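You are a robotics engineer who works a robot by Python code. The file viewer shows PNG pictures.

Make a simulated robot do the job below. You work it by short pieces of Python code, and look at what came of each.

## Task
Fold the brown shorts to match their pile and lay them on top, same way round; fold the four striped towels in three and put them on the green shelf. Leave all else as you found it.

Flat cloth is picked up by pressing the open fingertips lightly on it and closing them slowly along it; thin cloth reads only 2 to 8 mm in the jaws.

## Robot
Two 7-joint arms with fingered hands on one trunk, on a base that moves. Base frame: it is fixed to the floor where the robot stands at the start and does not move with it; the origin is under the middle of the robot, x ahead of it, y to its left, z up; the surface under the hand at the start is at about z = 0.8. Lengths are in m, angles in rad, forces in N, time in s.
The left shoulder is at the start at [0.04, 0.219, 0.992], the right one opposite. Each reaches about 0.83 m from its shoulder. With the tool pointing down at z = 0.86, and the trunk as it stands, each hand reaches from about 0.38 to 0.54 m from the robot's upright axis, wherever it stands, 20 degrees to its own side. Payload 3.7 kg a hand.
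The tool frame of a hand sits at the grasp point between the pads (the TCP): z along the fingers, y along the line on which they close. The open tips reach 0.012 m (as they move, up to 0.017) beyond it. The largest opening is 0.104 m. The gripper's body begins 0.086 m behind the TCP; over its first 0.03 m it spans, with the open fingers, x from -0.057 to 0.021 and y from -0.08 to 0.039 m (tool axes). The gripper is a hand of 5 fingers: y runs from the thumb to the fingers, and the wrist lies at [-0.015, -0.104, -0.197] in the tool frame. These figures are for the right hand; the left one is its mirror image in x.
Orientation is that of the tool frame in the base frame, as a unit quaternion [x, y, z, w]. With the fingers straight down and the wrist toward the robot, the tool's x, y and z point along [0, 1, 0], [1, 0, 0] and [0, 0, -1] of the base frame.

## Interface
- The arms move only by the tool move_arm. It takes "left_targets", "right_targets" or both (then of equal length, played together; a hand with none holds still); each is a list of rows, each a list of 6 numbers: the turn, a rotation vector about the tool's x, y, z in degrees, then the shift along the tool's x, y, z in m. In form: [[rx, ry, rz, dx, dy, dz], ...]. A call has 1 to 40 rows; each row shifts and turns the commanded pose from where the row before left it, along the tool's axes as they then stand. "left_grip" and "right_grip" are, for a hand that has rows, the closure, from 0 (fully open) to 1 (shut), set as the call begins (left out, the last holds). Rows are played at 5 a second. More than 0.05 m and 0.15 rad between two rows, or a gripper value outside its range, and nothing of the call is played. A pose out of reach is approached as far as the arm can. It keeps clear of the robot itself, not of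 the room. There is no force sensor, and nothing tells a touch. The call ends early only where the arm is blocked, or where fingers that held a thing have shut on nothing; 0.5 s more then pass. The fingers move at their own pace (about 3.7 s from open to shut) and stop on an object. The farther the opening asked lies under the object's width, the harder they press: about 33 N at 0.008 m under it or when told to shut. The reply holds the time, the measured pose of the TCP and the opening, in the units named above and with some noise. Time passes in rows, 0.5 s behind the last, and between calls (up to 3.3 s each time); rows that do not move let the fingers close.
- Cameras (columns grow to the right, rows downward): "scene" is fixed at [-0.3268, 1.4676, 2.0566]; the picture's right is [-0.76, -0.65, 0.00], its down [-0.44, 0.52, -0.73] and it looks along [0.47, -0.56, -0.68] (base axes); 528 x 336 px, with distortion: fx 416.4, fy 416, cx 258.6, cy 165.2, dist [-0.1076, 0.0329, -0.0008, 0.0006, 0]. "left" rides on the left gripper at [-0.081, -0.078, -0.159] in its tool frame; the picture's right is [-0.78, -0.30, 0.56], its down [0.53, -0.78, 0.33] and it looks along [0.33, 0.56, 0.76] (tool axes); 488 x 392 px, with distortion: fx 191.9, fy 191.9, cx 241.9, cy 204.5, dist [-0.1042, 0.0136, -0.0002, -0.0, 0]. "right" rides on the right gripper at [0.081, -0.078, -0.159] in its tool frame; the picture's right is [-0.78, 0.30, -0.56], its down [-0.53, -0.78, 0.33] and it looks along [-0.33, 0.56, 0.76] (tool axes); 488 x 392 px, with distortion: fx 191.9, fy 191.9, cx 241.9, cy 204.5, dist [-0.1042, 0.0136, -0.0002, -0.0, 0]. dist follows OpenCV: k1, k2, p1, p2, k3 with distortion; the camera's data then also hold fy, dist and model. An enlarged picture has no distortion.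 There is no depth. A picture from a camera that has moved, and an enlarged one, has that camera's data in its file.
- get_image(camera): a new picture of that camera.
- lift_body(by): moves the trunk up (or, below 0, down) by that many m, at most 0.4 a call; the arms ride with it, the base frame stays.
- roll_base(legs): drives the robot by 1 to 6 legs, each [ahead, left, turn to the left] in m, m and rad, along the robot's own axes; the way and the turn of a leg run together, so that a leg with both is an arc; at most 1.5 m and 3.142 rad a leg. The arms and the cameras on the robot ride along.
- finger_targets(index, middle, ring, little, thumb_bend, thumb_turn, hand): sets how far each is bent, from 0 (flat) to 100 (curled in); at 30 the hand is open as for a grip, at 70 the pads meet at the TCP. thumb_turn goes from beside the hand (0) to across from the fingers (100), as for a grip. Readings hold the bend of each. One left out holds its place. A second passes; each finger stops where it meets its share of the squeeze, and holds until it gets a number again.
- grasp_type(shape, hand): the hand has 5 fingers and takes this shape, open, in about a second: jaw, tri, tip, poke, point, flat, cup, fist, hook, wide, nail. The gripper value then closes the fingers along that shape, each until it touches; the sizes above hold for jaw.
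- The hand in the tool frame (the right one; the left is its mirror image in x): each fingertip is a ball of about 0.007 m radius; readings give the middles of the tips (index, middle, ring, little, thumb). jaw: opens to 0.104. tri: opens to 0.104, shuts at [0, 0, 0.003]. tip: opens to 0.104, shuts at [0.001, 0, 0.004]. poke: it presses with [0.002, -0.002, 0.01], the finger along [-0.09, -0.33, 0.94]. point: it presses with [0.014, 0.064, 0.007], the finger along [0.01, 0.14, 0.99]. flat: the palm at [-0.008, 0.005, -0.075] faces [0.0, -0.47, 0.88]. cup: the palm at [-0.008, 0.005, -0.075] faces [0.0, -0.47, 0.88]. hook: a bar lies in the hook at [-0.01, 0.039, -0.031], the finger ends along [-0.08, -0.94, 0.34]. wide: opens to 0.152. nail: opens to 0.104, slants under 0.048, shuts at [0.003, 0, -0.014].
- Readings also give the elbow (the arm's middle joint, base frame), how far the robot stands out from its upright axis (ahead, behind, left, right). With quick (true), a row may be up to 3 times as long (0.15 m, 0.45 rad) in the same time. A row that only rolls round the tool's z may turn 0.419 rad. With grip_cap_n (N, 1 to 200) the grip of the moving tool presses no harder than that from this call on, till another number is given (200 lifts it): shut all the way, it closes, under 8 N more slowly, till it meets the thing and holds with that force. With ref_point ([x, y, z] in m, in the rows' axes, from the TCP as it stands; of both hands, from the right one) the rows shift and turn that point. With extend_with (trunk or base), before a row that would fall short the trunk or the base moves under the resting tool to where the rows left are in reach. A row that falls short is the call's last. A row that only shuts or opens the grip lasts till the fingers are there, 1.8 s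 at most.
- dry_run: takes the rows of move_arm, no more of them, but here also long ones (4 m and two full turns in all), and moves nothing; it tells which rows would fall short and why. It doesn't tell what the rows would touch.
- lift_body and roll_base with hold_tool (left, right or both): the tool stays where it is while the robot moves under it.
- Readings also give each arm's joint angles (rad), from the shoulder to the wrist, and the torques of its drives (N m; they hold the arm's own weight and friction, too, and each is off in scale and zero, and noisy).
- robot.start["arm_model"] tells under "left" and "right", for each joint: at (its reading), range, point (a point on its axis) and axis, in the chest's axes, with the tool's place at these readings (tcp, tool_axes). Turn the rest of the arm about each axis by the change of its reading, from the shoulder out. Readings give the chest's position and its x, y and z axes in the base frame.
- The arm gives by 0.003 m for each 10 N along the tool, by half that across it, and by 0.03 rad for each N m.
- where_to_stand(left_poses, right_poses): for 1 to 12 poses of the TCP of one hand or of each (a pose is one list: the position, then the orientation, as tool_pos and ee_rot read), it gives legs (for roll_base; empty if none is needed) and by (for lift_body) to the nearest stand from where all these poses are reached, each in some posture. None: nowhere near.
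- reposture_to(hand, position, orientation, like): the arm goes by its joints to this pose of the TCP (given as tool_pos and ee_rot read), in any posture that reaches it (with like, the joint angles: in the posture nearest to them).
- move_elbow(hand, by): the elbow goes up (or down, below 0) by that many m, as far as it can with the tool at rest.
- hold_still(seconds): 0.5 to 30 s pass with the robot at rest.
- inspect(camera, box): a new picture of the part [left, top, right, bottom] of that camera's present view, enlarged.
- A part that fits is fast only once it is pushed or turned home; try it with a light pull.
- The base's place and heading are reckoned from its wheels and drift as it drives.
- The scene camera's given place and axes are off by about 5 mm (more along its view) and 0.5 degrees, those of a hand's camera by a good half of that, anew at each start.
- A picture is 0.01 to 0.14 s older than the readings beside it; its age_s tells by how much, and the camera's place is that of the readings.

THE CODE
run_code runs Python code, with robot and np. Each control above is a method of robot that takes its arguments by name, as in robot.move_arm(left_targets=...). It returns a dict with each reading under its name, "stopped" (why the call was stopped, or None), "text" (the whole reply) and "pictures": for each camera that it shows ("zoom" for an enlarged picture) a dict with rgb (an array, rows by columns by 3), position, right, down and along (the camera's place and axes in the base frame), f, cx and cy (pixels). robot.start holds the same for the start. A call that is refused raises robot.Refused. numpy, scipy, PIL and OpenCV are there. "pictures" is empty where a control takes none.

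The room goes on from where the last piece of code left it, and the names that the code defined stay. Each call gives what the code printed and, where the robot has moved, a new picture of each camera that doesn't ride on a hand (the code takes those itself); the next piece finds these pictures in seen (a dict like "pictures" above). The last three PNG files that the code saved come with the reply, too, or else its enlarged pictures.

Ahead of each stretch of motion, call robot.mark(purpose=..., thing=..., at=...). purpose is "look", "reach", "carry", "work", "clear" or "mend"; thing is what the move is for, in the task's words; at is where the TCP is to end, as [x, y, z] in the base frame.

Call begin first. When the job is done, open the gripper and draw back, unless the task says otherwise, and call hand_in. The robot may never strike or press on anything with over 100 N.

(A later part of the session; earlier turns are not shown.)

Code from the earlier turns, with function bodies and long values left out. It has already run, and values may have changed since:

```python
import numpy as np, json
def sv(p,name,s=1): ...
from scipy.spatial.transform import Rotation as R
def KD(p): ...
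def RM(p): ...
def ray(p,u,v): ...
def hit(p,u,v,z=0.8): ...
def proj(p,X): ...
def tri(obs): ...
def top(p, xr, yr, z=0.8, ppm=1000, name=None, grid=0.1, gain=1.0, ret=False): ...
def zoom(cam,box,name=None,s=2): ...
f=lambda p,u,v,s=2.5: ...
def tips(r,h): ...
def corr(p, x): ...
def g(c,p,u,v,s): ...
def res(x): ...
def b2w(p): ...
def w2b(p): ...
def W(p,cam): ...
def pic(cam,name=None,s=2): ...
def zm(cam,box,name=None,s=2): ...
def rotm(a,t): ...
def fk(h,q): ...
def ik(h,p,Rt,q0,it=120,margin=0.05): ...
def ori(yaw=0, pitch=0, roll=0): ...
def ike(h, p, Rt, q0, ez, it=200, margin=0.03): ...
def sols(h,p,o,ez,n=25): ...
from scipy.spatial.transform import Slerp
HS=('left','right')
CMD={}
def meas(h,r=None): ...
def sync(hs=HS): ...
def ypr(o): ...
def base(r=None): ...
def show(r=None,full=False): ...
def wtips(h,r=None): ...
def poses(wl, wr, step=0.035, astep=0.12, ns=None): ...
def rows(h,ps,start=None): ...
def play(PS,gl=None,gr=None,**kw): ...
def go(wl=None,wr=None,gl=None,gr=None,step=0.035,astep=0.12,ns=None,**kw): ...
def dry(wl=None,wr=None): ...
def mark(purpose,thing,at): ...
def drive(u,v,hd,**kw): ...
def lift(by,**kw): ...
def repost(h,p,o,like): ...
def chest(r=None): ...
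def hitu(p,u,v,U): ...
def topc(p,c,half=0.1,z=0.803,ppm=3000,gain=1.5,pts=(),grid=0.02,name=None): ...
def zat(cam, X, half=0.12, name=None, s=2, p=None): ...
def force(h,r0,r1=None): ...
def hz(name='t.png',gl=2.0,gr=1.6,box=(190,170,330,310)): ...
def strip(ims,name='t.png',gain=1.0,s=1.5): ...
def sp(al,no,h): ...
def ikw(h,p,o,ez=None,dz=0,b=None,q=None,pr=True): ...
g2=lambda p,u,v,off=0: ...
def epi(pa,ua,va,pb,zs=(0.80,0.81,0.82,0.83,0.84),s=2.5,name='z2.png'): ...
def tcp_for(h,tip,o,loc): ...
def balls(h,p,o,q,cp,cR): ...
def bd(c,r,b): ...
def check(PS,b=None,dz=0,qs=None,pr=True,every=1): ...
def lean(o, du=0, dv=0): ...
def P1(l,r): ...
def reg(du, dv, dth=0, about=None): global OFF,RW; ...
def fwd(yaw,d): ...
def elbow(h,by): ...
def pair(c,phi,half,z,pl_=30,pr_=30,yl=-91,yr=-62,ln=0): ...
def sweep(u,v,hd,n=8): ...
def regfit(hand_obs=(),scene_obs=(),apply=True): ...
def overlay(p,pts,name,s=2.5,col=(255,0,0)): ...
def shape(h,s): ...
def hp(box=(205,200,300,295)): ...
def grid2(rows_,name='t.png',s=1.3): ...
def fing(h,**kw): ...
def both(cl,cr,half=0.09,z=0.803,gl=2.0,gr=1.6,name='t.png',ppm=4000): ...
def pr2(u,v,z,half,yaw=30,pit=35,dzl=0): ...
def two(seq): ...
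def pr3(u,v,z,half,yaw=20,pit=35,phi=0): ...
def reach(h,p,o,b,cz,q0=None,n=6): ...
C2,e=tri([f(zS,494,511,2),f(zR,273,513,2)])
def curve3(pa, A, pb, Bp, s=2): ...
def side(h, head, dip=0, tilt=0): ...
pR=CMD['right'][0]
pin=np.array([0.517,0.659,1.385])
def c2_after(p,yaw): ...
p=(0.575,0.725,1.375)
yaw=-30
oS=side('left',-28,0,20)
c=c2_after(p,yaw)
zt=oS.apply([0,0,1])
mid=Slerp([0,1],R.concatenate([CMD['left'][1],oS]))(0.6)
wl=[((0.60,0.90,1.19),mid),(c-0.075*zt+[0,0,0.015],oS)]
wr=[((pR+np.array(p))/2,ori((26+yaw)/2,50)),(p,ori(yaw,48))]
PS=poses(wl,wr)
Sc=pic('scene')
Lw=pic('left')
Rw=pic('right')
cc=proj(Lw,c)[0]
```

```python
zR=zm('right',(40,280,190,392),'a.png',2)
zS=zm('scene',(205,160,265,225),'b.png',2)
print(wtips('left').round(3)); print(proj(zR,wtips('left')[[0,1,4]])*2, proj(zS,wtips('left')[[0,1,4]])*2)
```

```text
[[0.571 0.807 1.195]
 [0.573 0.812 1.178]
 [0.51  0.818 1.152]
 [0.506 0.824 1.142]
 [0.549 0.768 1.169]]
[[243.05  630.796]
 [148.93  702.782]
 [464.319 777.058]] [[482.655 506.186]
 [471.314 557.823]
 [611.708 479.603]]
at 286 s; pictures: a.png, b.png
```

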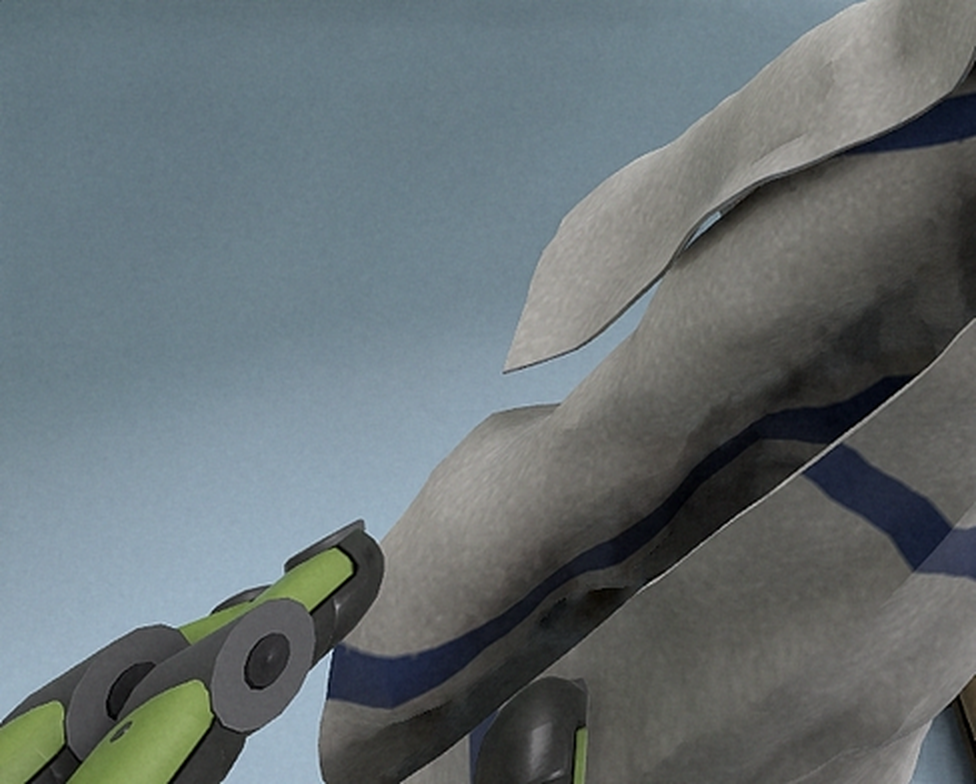

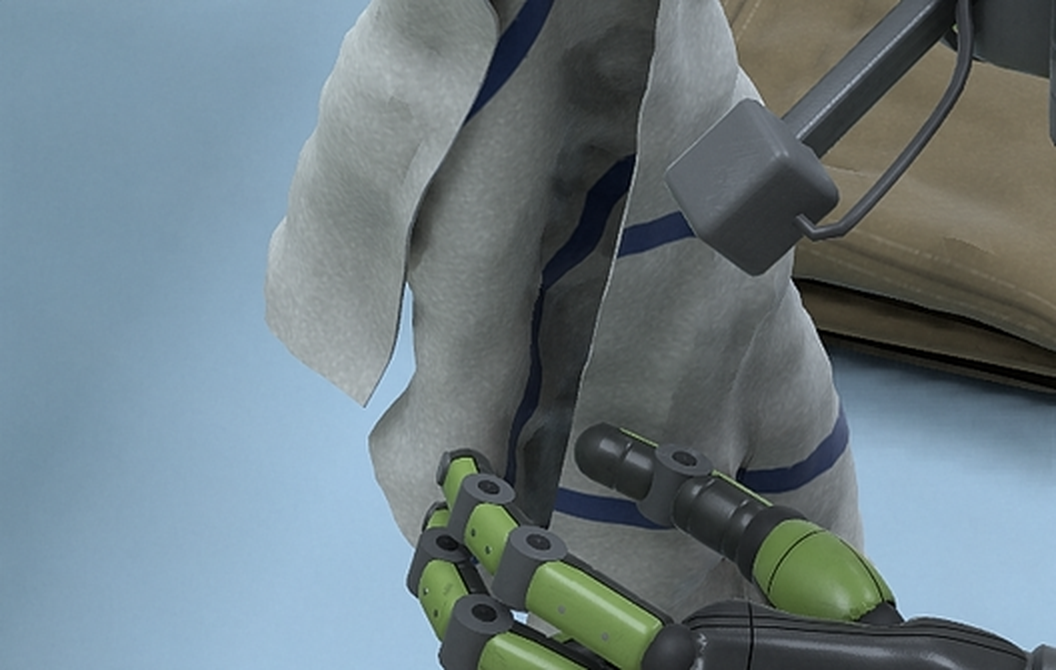

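```python
print(zR['f'],zS['f'])
C2,e=tri([f(zS,364,407,2),f(zR,504,373,2)]); print('C2',C2,e)
ix,e=tri([f(zS,463,476,2),f(zR,348,565,2)]); print('index',ix,e)
th,e=tri([f(zS,603,454,2),f(zR,540,725,2)]); print('thumb',th,e)
print(wtips('left')[[0,4]])
E=curve3(zS,[(385,365),(398,320),(407,265),(420,205)],zR,[(504,373),(577,348),(640,295),(690,240),(720,205),(780,175),(860,143),(930,108)])
Bt=curve3(zS,[(335,385),(300,362),(275,340)],zR,[(504,373),(522,315),(540,262),(565,215),(620,170)])
```

```text
474.5 2134.1
C2 [0.631 0.745 1.145] [0.0016229607609984237, 0.0016229607609984254]
index [0.583 0.789 1.181] [0.0012907300537664166, 0.0012907300537663114]
thumb [0.557 0.749 1.155] [0.001424125142349753, 0.0014241251423501113]
[[0.571 0.807 1.195]
 [0.549 0.768 1.169]]
(385, 365) [585. 341.] [0.632 0.728 1.146] 0.0001
(398, 320) [631. 302.] [0.627 0.728 1.167] 0.0001
(407, 265) [682. 248.] [0.622 0.729 1.193] 0.0
(420, 205) [744. 193.] [0.616 0.729 1.217] 0.0001
(335, 385) [525. 306.] [0.641 0.744 1.152] 0.0
(300, 362) [543. 256.] [0.653 0.739 1.152] 0.0
(275, 340) [563. 219.] [0.663 0.733 1.152] 0.0
at 286 s; pictures: none, as the robot has not moved
```

```python
oS=side('left',-38,0,20); zt=oS.apply([0,0,1]); yt=oS.apply([0,1,0])
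G=np.array([0.634,0.749,1.179])+0.005*yt
wl=[(G-0.04*zt,oS)]
check(poses(wl,None),pr=2)
go(wl,None,gl=0.78,ns=[4]); show()
Lw=pic('left','t.png',2)
zR=zm('right',(40,280,190,392),'a.png',2)
zS=zm('scene',(205,160,265,225),'b.png',2)
```

```text
{'shelf': (0.188, 'left', 'tips', 1), 'wall': (0.517, 'left', 'tips', 1), 'table': (0.181, 'left', 'elbow', 1), 'self': (0.115, 'cam', 'wrist', 1)} ik {'left': 0.0, 'right': 0.0}
      left [ 0.54 -0.04 -0.73  1.84 -0.91 -1.02  2.13] [ 0.59 -0.   -0.7   1.9  -0.8  -0.92  2.15]
      right [ 2.16  0.21 -1.58  1.58  0.63 -1.92  1.49] [ 2.16  0.21 -1.58  1.58  0.63 -1.92  1.49]
t 287.6 stopped None base [ 0.009  0.808 -0.527] chest z 1.2141
  left [0.605 0.778 1.18 ] ypr [ 52.1  19.8 -89.8] open 0.0216 err [-0.2  0.3 -0.7] elb [0.26  1.036 0.974] q [ 0.67  0.07 -0.8   1.84 -0.78 -1.01  2.25]
  right [0.576 0.725 1.375] ypr [-30.   48.1  -0.1] open 0.0 err [0.6 0.4 0. ] elb [0.308 0.539 1.389] q [ 2.16  0.22 -1.58  1.59  0.63 -1.92  1.49]
at 288 s; pictures: scene, t.png, a.png, b.png
```

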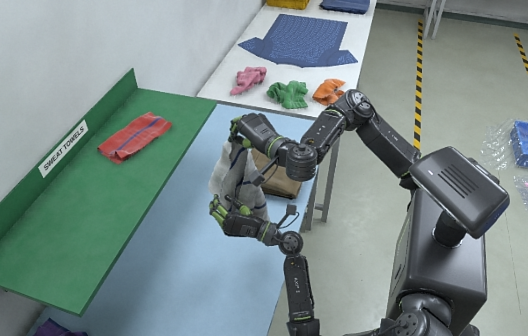

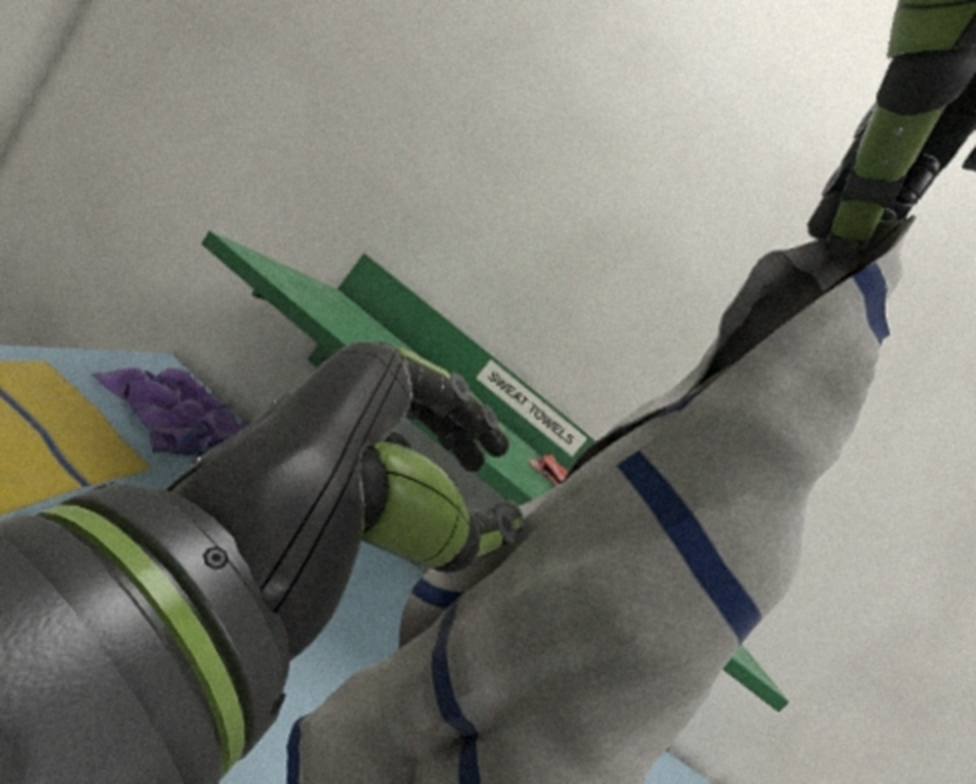

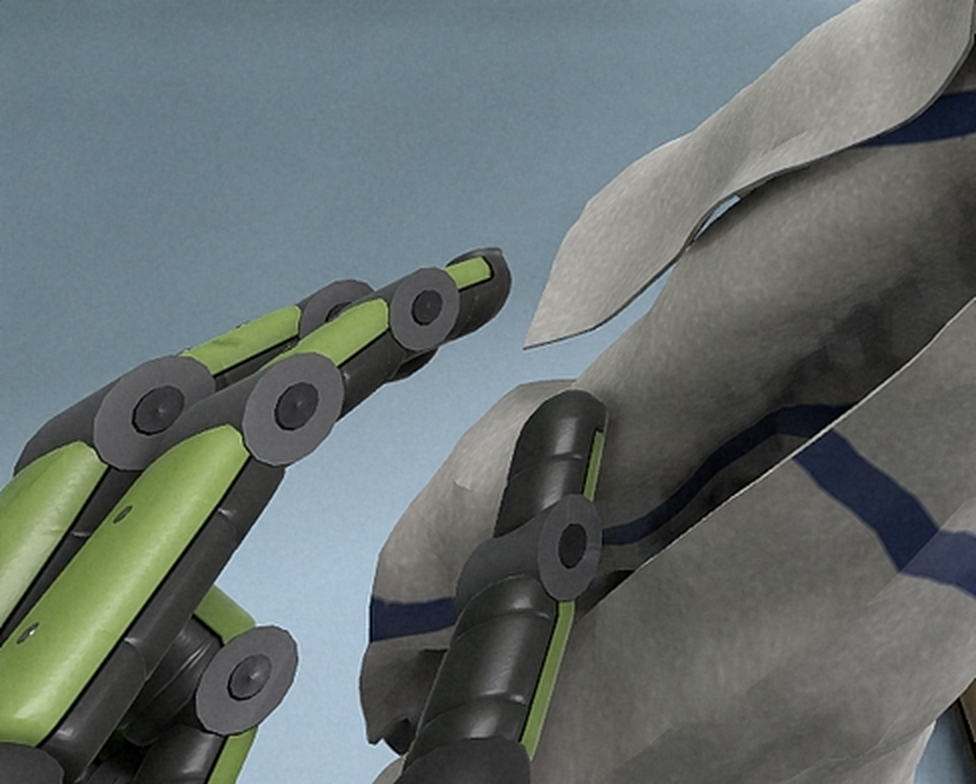

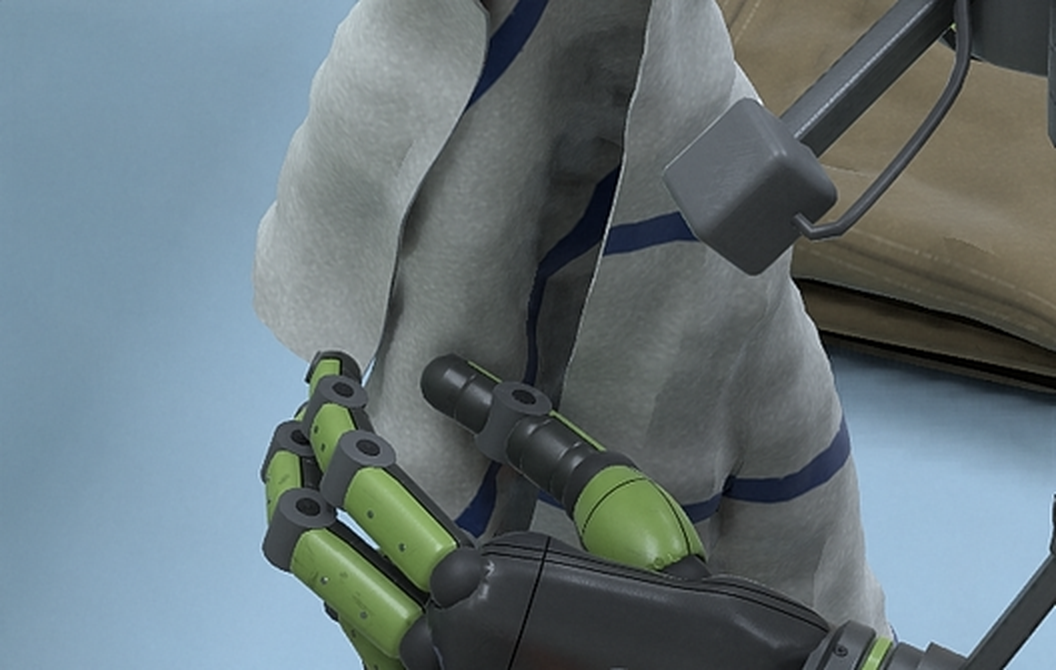

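```python
def align(p,pix,X,s=2):
    # shift camera so that points X project to pix
    q=dict(p); ds=[]
    for (u,v),x in zip(pix,X):
        o,d=ray(*f(p,u,v,s)); w=x-o; ds.append(w-d*(w@d))
    q['position']=np.array(p['position'])+np.mean(ds,0); print('shift',np.round(ds,4).tolist()); return q
W4=wtips('left')[[0,4]]
aS=align(zS,[(334,376),(447,382)],W4); aR=align(zR,[(481,283),(568,425)],W4); aL=align(Lw,[(494,442),(508,520)],W4)
pL,oL=meas('left')[:2] if isinstance(meas('left'),tuple) else CMD['left']
tl=lambda X:(oL.inv().apply(np.array(X)-pL)*1000).round()
edR=[(525,348),(595,328),(650,282),(695,240),(715,205),(770,180),(860,148),(930,105)]
edS=[(362,385),(376,355),(388,310),(398,260),(405,210),(435,160),(465,105),(487,50)]
E1=curve3(aS,edS[1:5],aR,edR); print(tl(E1))
E2=curve3(aL,[(570,470),(585,453),(600,440),(640,418)],aR,edR); print(tl(E2))
E3=curve3(aL,[(570,470),(585,453),(600,440),(640,418)],aS,edS); print(tl(E3))
print(tl(W4))
```

```text
shift [[-0.0055, 0.0056, -0.0068], [-0.005, 0.0055, -0.0063]]
shift [[-0.0006, 0.0103, -0.0053], [-0.0005, 0.01, -0.0057]]
shift [[-0.0006, -0.0005, -0.0034], [-0.0002, 0.0034, -0.0029]]
(376, 355) [589. 330.] [0.622 0.749 1.162] 0.0
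(388, 310) [639. 291.] [0.618 0.746 1.179] 0.0
(398, 260) [691. 243.] [0.614 0.746 1.2  ] 0.0001
(405, 210) [741. 193.] [0.611 0.746 1.22 ] 0.0001
[[ 13. -18.  31.]
 [ -5. -16.  29.]
 [-26. -12.  26.]
 [-46.  -7.  24.]]
(570, 470) [699. 233.] [0.61  0.749 1.209] 0.0
(585, 453) [725. 200.] [0.609 0.75  1.22 ] 0.0001
(600, 440) [754. 187.] [0.605 0.749 1.23 ] 0.0001
(640, 418) [836. 157.] [0.595 0.744 1.249] 0.0002
[[-34.  -8.  21.]
 [-45.  -5.  20.]
 [-55.  -5.  17.]
 [-76.  -7.  12.]]
(570, 470) [400. 248.] [0.612 0.749 1.209] 0.0
(585, 453) [403. 222.] [0.609 0.75  1.22 ] 0.0001
(600, 440) [413. 197.] [0.606 0.749 1.23 ] 0.0001
(640, 418) [446. 139.] [0.598 0.744 1.249] 0.0001
[[-33.  -8.  22.]
 [-44.  -5.  20.]
 [-54.  -4.  18.]
 [-76.  -6.  15.]]
[[ -8.  18.   5.]
 [  0. -20.   2.]]
at 288 s; pictures: none, as the robot has not moved
```

```python
p0=CMD['left'][0]
wl=[(p0-0.009*yt+0.016*zt,None),(p0-0.008*yt+0.043*zt,None)]
go(wl,None,ns=[2,3]); show()
Lw=pic('left'); zL=zm('left',(200,180,330,300),'t.png',2)
zR=zm('right',(60,260,210,380),'a.png',2)
zS=zm('scene',(205,160,265,225),'b.png',2)
```

```text
t 289.8 stopped None base [ 0.009  0.808 -0.527] chest z 1.2141
  left [0.634 0.744 1.177] ypr [ 52.1  19.8 -89.8] open 0.0216 err [-0.2 -0.6 -0.5] elb [0.272 1.004 0.987] q [ 0.73 -0.03 -0.8   1.65 -0.84 -0.95  2.31]
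  right [0.575 0.725 1.375] ypr [-30.1  48.1  -0.1] open 0.0 err [ 0.4 -0.3  0.4] elb [0.308 0.539 1.389] q [ 2.16  0.22 -1.58  1.59  0.63 -1.92  1.49]
at 291 s; pictures: scene, t.png, a.png, b.png
```

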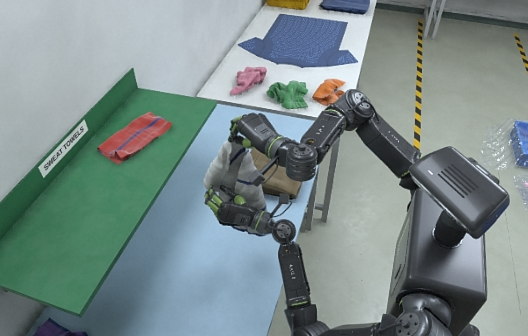

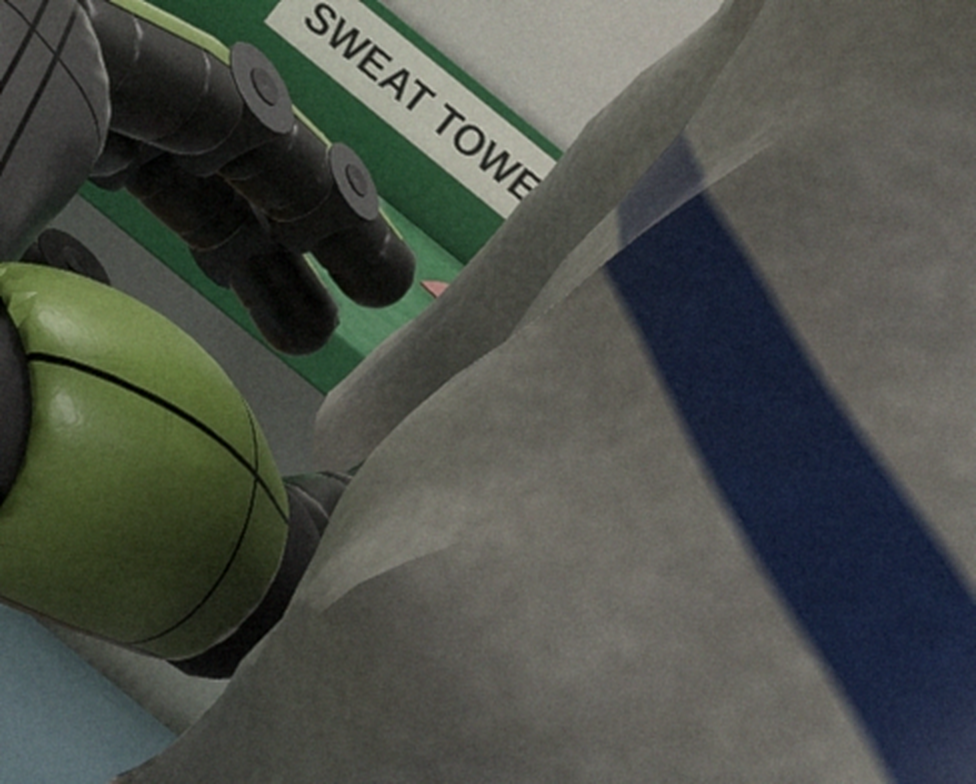

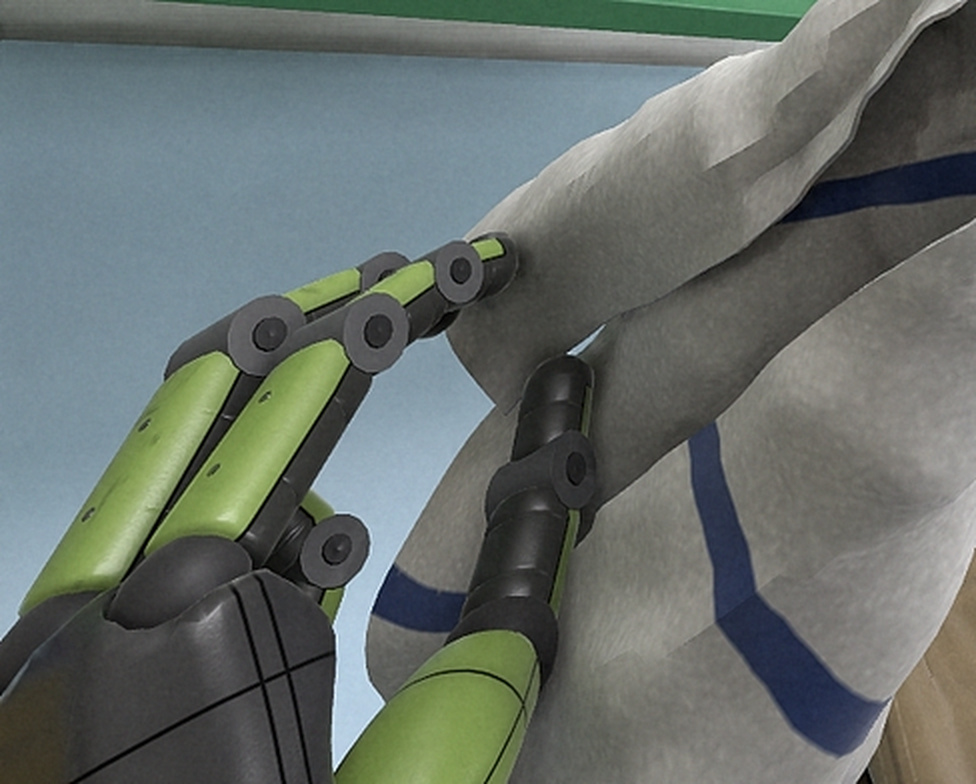

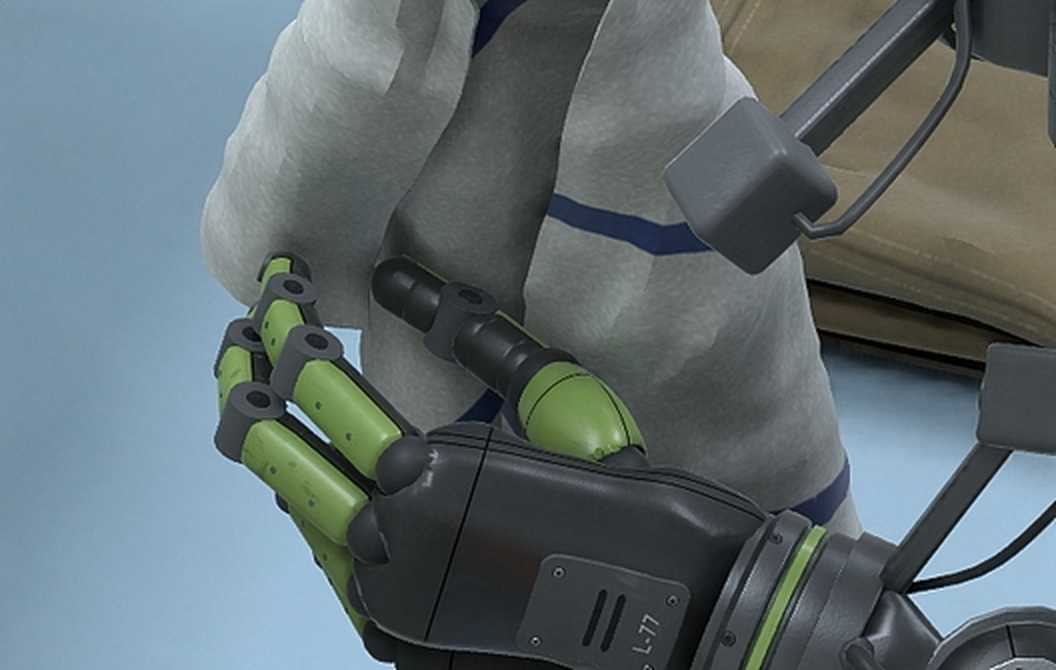

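```python
p0=CMD['left'][0]
oS2=side('left',-50,-15,15); print(oS2.as_matrix().round(2))
wl=[(p0-0.055*zt+0.012*yt+[0,0,0.01],side('left',-43,-5,18)),((0.562,0.79,1.245),oS2)]
check(poses(wl,None),pr=2); dry(wl,None)
mark('mend','white striped towel',(0.562,0.79,1.245))
go(wl,None,gl=0.72,step=0.025); show()
robot.hold_still(seconds=1.0)
Lw=pic('left','t.png',2)
zR=zm('right',(70,220,260,370),'a.png',2)
zS=zm('scene',(195,135,275,215),'b.png',2)
```

```text
[[ 0.36  0.7   0.62]
 [-0.03  0.67 -0.74]
 [-0.93  0.25  0.26]]
   {'shelf': (0.177, 'left', 'tips', 0), 'wall': (0.504, 'left', 'tips', 0), 'table': (0.178, 'left', 'elbow', 0), 'self': (0.09, 'cam', 'wrist', 3)} ik {'left': 0.0, 'right': 0.0}
      left [ 0.62  0.05 -0.77  1.77 -0.79 -0.92  2.32] [ 0.68  0.14 -0.71  2.01 -0.68 -0.81  2.41]
      right [ 2.16  0.21 -1.58  1.59  0.63 -1.92  1.49] [ 2.16  0.21 -1.58  1.59  0.63 -1.92  1.49]
every row is in reach
t 293.6 stopped None base [ 0.009  0.808 -0.527] chest z 1.2134
  left [0.562 0.79  1.245] ypr [  43.7   14.3 -105.5] open 0.0274 err [-0.2  0.4 -0.1] elb [0.252 1.059 0.968] q [ 0.63  0.14 -0.71  2.01 -0.68 -0.82  2.41]
  right [0.575 0.726 1.375] ypr [-30.   48.1  -0.1] open 0.0 err [0.2 0.6 0.3] elb [0.308 0.539 1.389] q [ 2.16  0.22 -1.58  1.59  0.63 -1.92  1.49]
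at 296 s; pictures: scene, t.png, a.png, b.png
```

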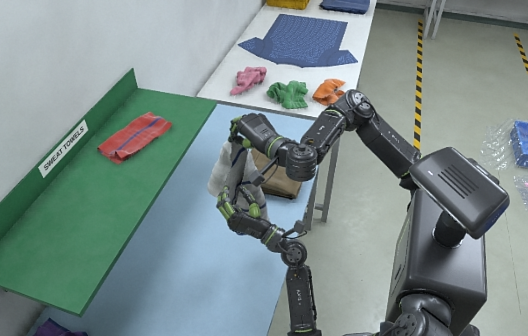

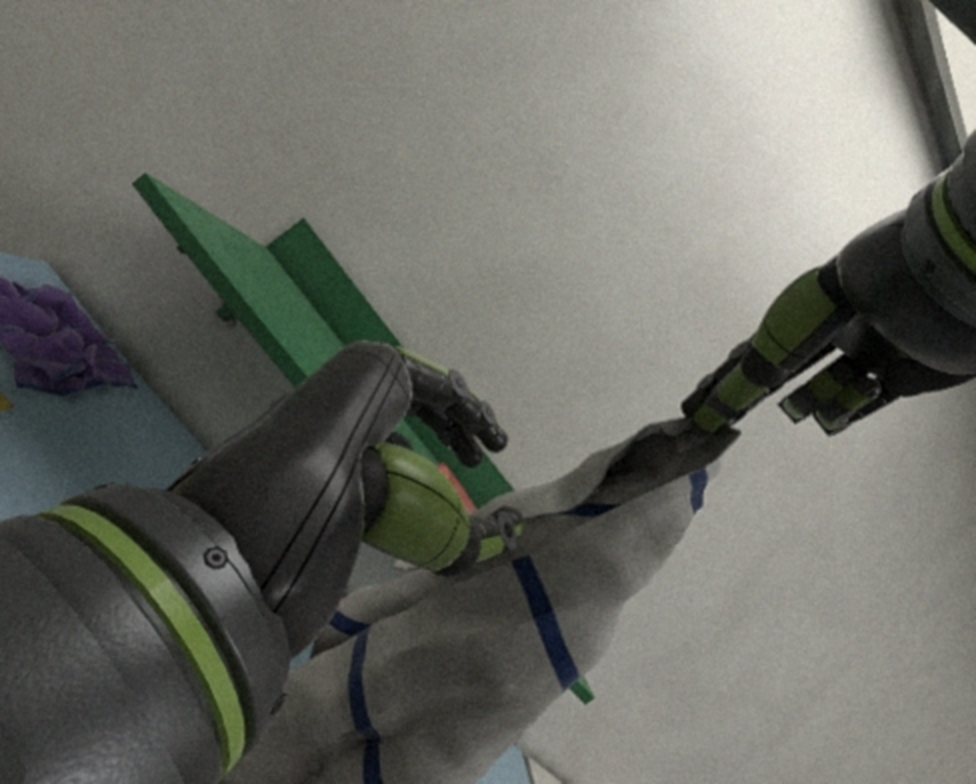

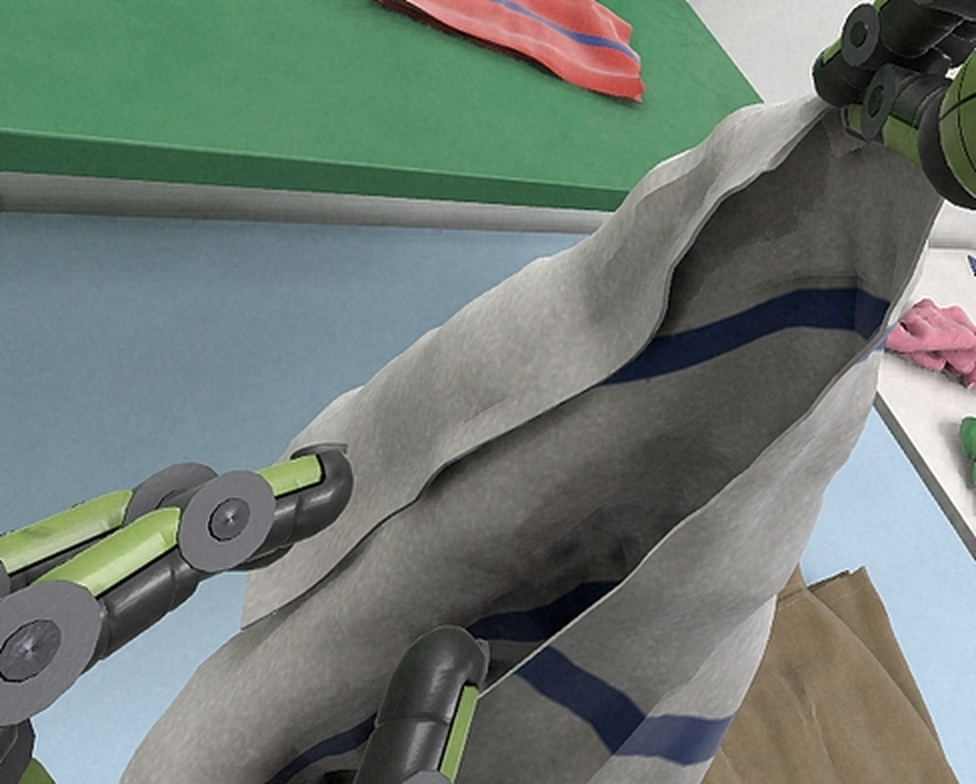

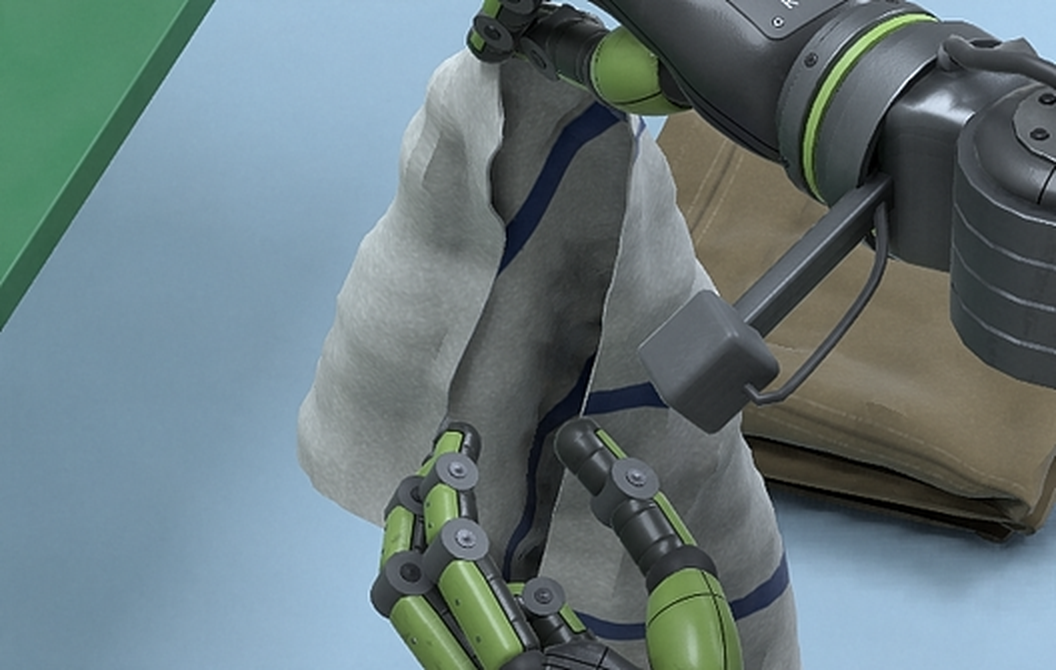

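```python
W4=wtips('left')[[0,4]]
aS=align(zS,[(459,442),(578,441)],W4); aR=align(zR,[(312,483),(441,672)],W4)
zL=zm('left',(200,190,370,300),'t.png',2)
edR=[(242,628),(300,594),(365,537),(415,498),(442,467),(520,428),(600,385),(650,340),(667,305),(672,268),(715,205),(765,168),(800,135)]
edS=[(448,400),(462,355),(485,305),(499,268),(504,228),(492,195),(498,140),(499,70)]
E1=curve3(aS,edS,aR,edR)
print('stripe'); St=curve3(aS,[(505,250),(525,215),(550,175),(575,138),(600,118)],aR,[(610,376),(680,352),(740,330),(790,312),(840,307),(880,318)])
print('stripe2'); St=curve3(aS,[(590,375),(560,410),(538,450),(528,510)],aR,[(610,590),(560,605),(490,628),(370,728),(275,780)])
print('long lip'); Lp=curve3(aS,[(633,150),(618,260),(598,350),(583,415)],aR,[(880,335),(820,395),(750,465),(680,525),(610,595),(540,650),(480,695)])
```

```text
shift [[-0.0048, 0.0056, -0.0067], [-0.0049, 0.0053, -0.0063]]
shift [[0.0008, 0.0091, -0.0046], [0.0013, 0.0085, -0.0051]]
(448, 400) [438. 471.] [0.603 0.749 1.217] 0.0
(462, 355) [502. 437.] [0.601 0.74  1.23 ] 0.0001
(485, 305) [569. 402.] [0.593 0.735 1.251] 0.0001
(499, 268) [617. 370.] [0.588 0.734 1.268] 0.0001
(504, 228) [662. 315.] [0.583 0.739 1.292] 0.0
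(492, 195) [687. 246.] [0.583 0.747 1.313] 0.0001
(498, 140) [755. 176.] [0.579 0.748 1.338] 0.0002
(499, 70) [800. 135.] [0.588 0.728 1.346] 0.0024
stripe
(505, 250) [642. 365.] [0.589 0.724 1.267] 0.0001
(525, 215) [692. 347.] [0.584 0.718 1.279] 0.0001
(550, 175) [752. 326.] [0.576 0.714 1.294] 0.0
(575, 138) [808. 310.] [0.569 0.708 1.307] 0.0
(600, 118) [850. 310.] [0.561 0.705 1.315] 0.0001
stripe2
(590, 375) [566. 603.] [0.557 0.735 1.229] 0.0
(560, 410) [515. 620.] [0.574 0.723 1.195] 0.0
(538, 450) [465. 649.] [0.585 0.716 1.164] 0.0001
(528, 510) [392. 709.] [0.588 0.722 1.139] 0.0
long lip
(633, 150) [855. 360.] [0.547 0.717 1.315] 0.0
(618, 260) [721. 490.] [0.552 0.719 1.268] 0.0
(598, 350) [611. 594.] [0.566 0.704 1.208] 0.0001
(583, 415) [531. 657.] [0.57  0.711 1.181] 0.0001
at 297 s; pictures: t.png
```

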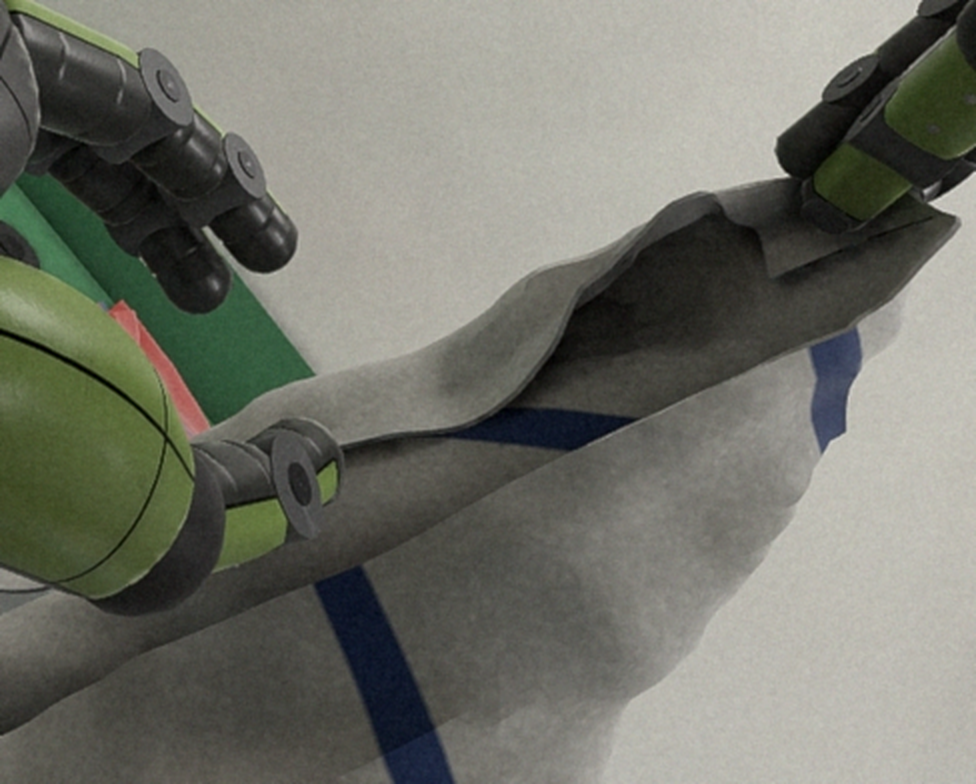

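```python
oS=side('left',-45,-25,10); zt=oS.apply([0,0,1]); yt=oS.apply([0,1,0])
thl=np.array([0,-0.019,0.003])
tc=lambda t,o=oS:np.array(t)-o.apply(thl)
wl=[(tc((0.556,0.750,1.293)),oS),(tc((0.574,0.731,1.303)),oS),(tc((0.597,0.727,1.303)),oS)]
print([w[0].round(3) for w in wl])
check(poses(wl,None),pr=2); dry(wl,None)
```

```text
[array([0.566, 0.766, 1.295]), array([0.584, 0.747, 1.305]), array([0.607, 0.743, 1.305])]
   {'shelf': (0.211, 'left', 'fing', 3), 'wall': (0.506, 'left', 'fing', 3), 'table': (0.179, 'left', 'elbow', 0), 'self': (0.049, 'cam', 'wrist', 2)} ik {'left': 0.0001, 'right': 0.0}
      left [ 0.65 -0.16 -0.69  1.68 -0.96 -0.83  2.47] [ 0.77  0.02 -0.65  1.95 -0.8  -0.77  2.63]
      right [ 2.16  0.22 -1.58  1.59  0.63 -1.92  1.49] [ 2.16  0.22 -1.58  1.59  0.63 -1.92  1.49]
every row is in reach
at 297 s; pictures: scene
```

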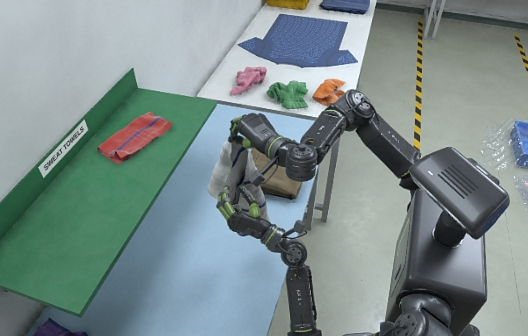

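```python
mark('reach','white striped towel',wl[-1][0])
go(wl,None,gl=0.77,ns=[3,2,3]); show()
zL=zm('left',(200,190,370,300),'t.png',2)
zR=zm('right',(70,220,260,370),'a.png',2)
zS=zm('scene',(195,135,275,215),'b.png',2)
```

```text
t 299.3 stopped None base [ 0.009  0.808 -0.527] chest z 1.2129
  left [0.607 0.743 1.305] ypr [  49.     9.1 -115.6] open 0.0238 err [ 0.1 -0.3 -0. ] elb [0.306 1.003 1.024] q [ 0.89 -0.03 -0.81  1.68 -0.91 -0.92  2.78]
  right [0.575 0.725 1.375] ypr [-30.1  48.1  -0.1] open 0.0 err [ 0.4 -0.1  0.3] elb [0.308 0.539 1.389] q [ 2.16  0.22 -1.58  1.59  0.63 -1.92  1.49]
at 300 s; pictures: scene, t.png, a.png, b.png
```

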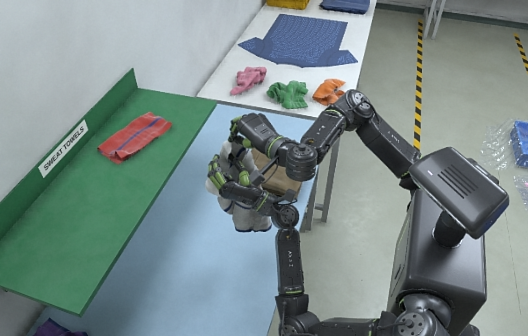

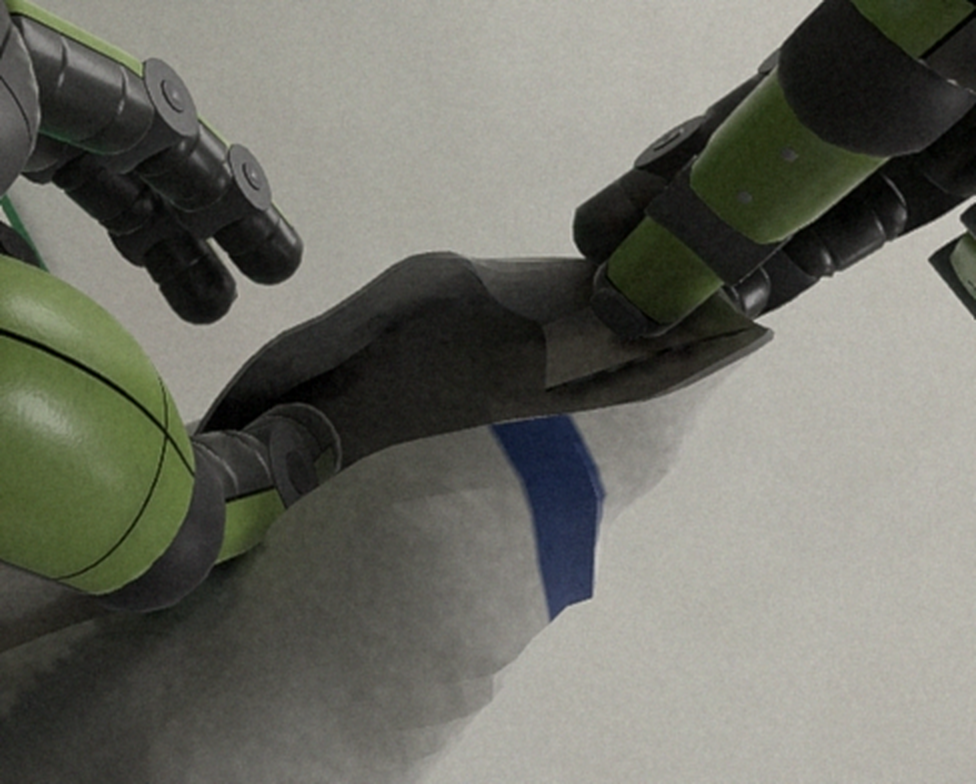

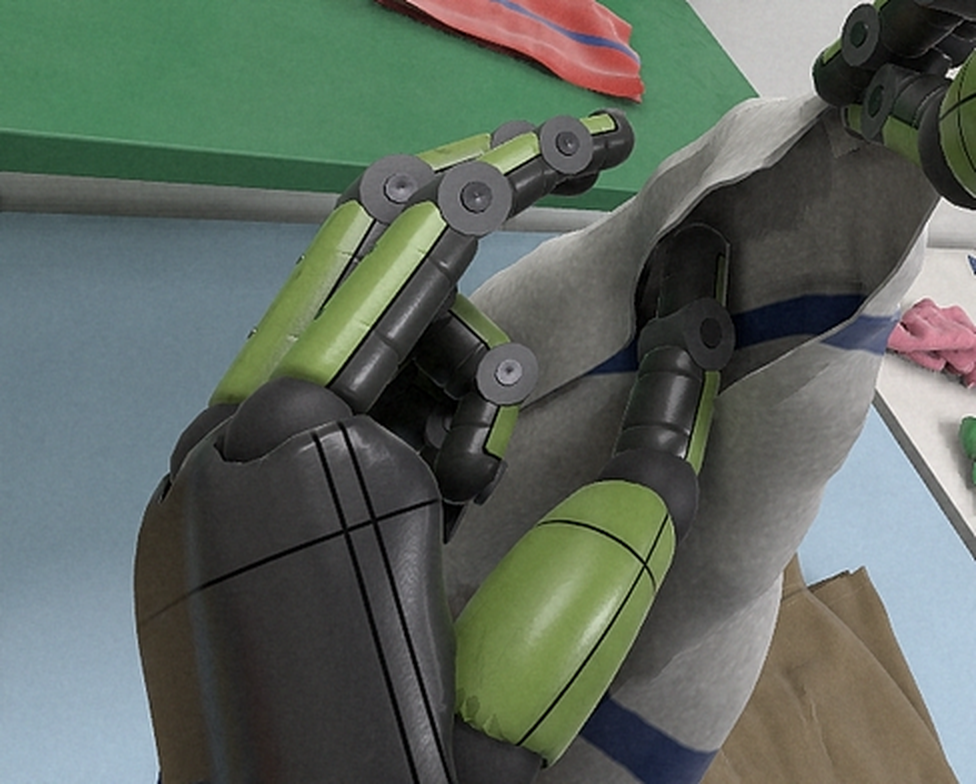

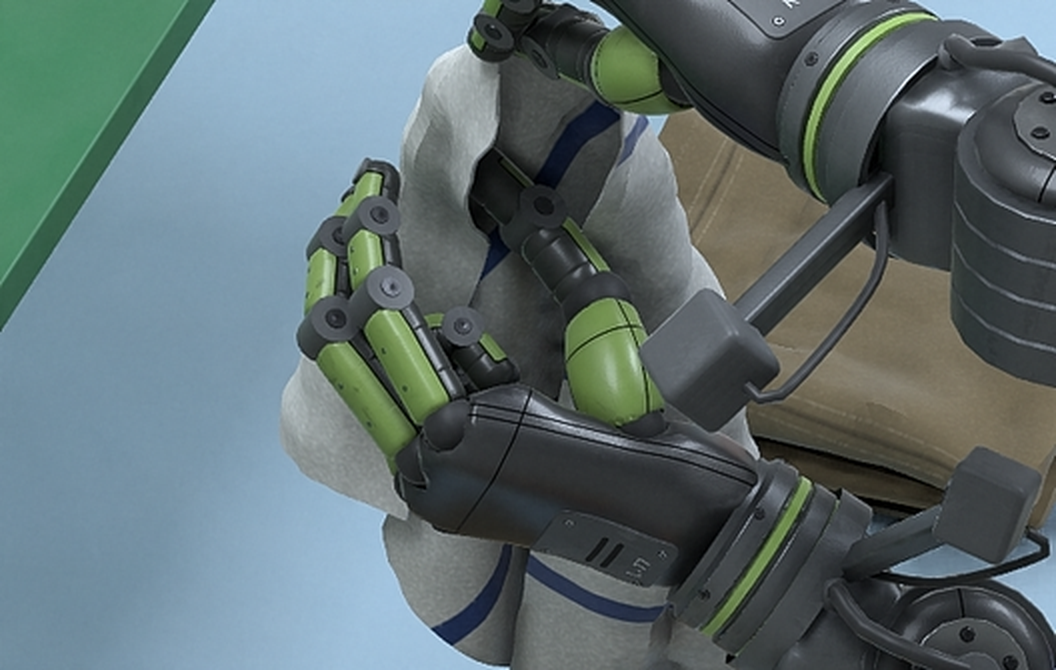

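```python
wl=[((0.620,0.741,1.298),None),((0.627,0.748,1.280),side('left',-44,-19,12)),((0.633,0.756,1.250),side('left',-42,-12,14))]
check(poses(wl,None),pr=1)
go(wl,None,gl=0.82,ns=[2,2,3]); show()
zL=zm('left',(200,190,370,300),'t.png',2)
zR=zm('right',(70,220,260,370),'a.png',2)
zS=zm('scene',(195,135,275,215),'b.png',2)
```

```text
{'shelf': (0.175, 'left', 'fing', 3), 'wall': (0.486, 'left', 'tips', 3), 'table': (0.19, 'left', 'elbow', 3), 'self': (0.061, 'cam', 'wrist', 0)} ik {'left': 0.0, 'right': 0.0}
t 302.7 stopped None base [ 0.009  0.808 -0.527] chest z 1.2134
  left [0.633 0.756 1.25 ] ypr [  50.8   13.5 -102.5] open 0.0182 err [-0.5 -0.1 -0.2] elb [0.312 1.038 1.031] q [ 0.92  0.08 -0.9   1.68 -0.75 -1.01  2.63]
  right [0.575 0.725 1.375] ypr [-30.   48.1  -0.1] open 0.0 err [0.4 0.3 0.3] elb [0.308 0.539 1.389] q [ 2.16  0.22 -1.58  1.59  0.63 -1.92  1.49]
at 304 s; pictures: scene, t.png, a.png, b.png
```

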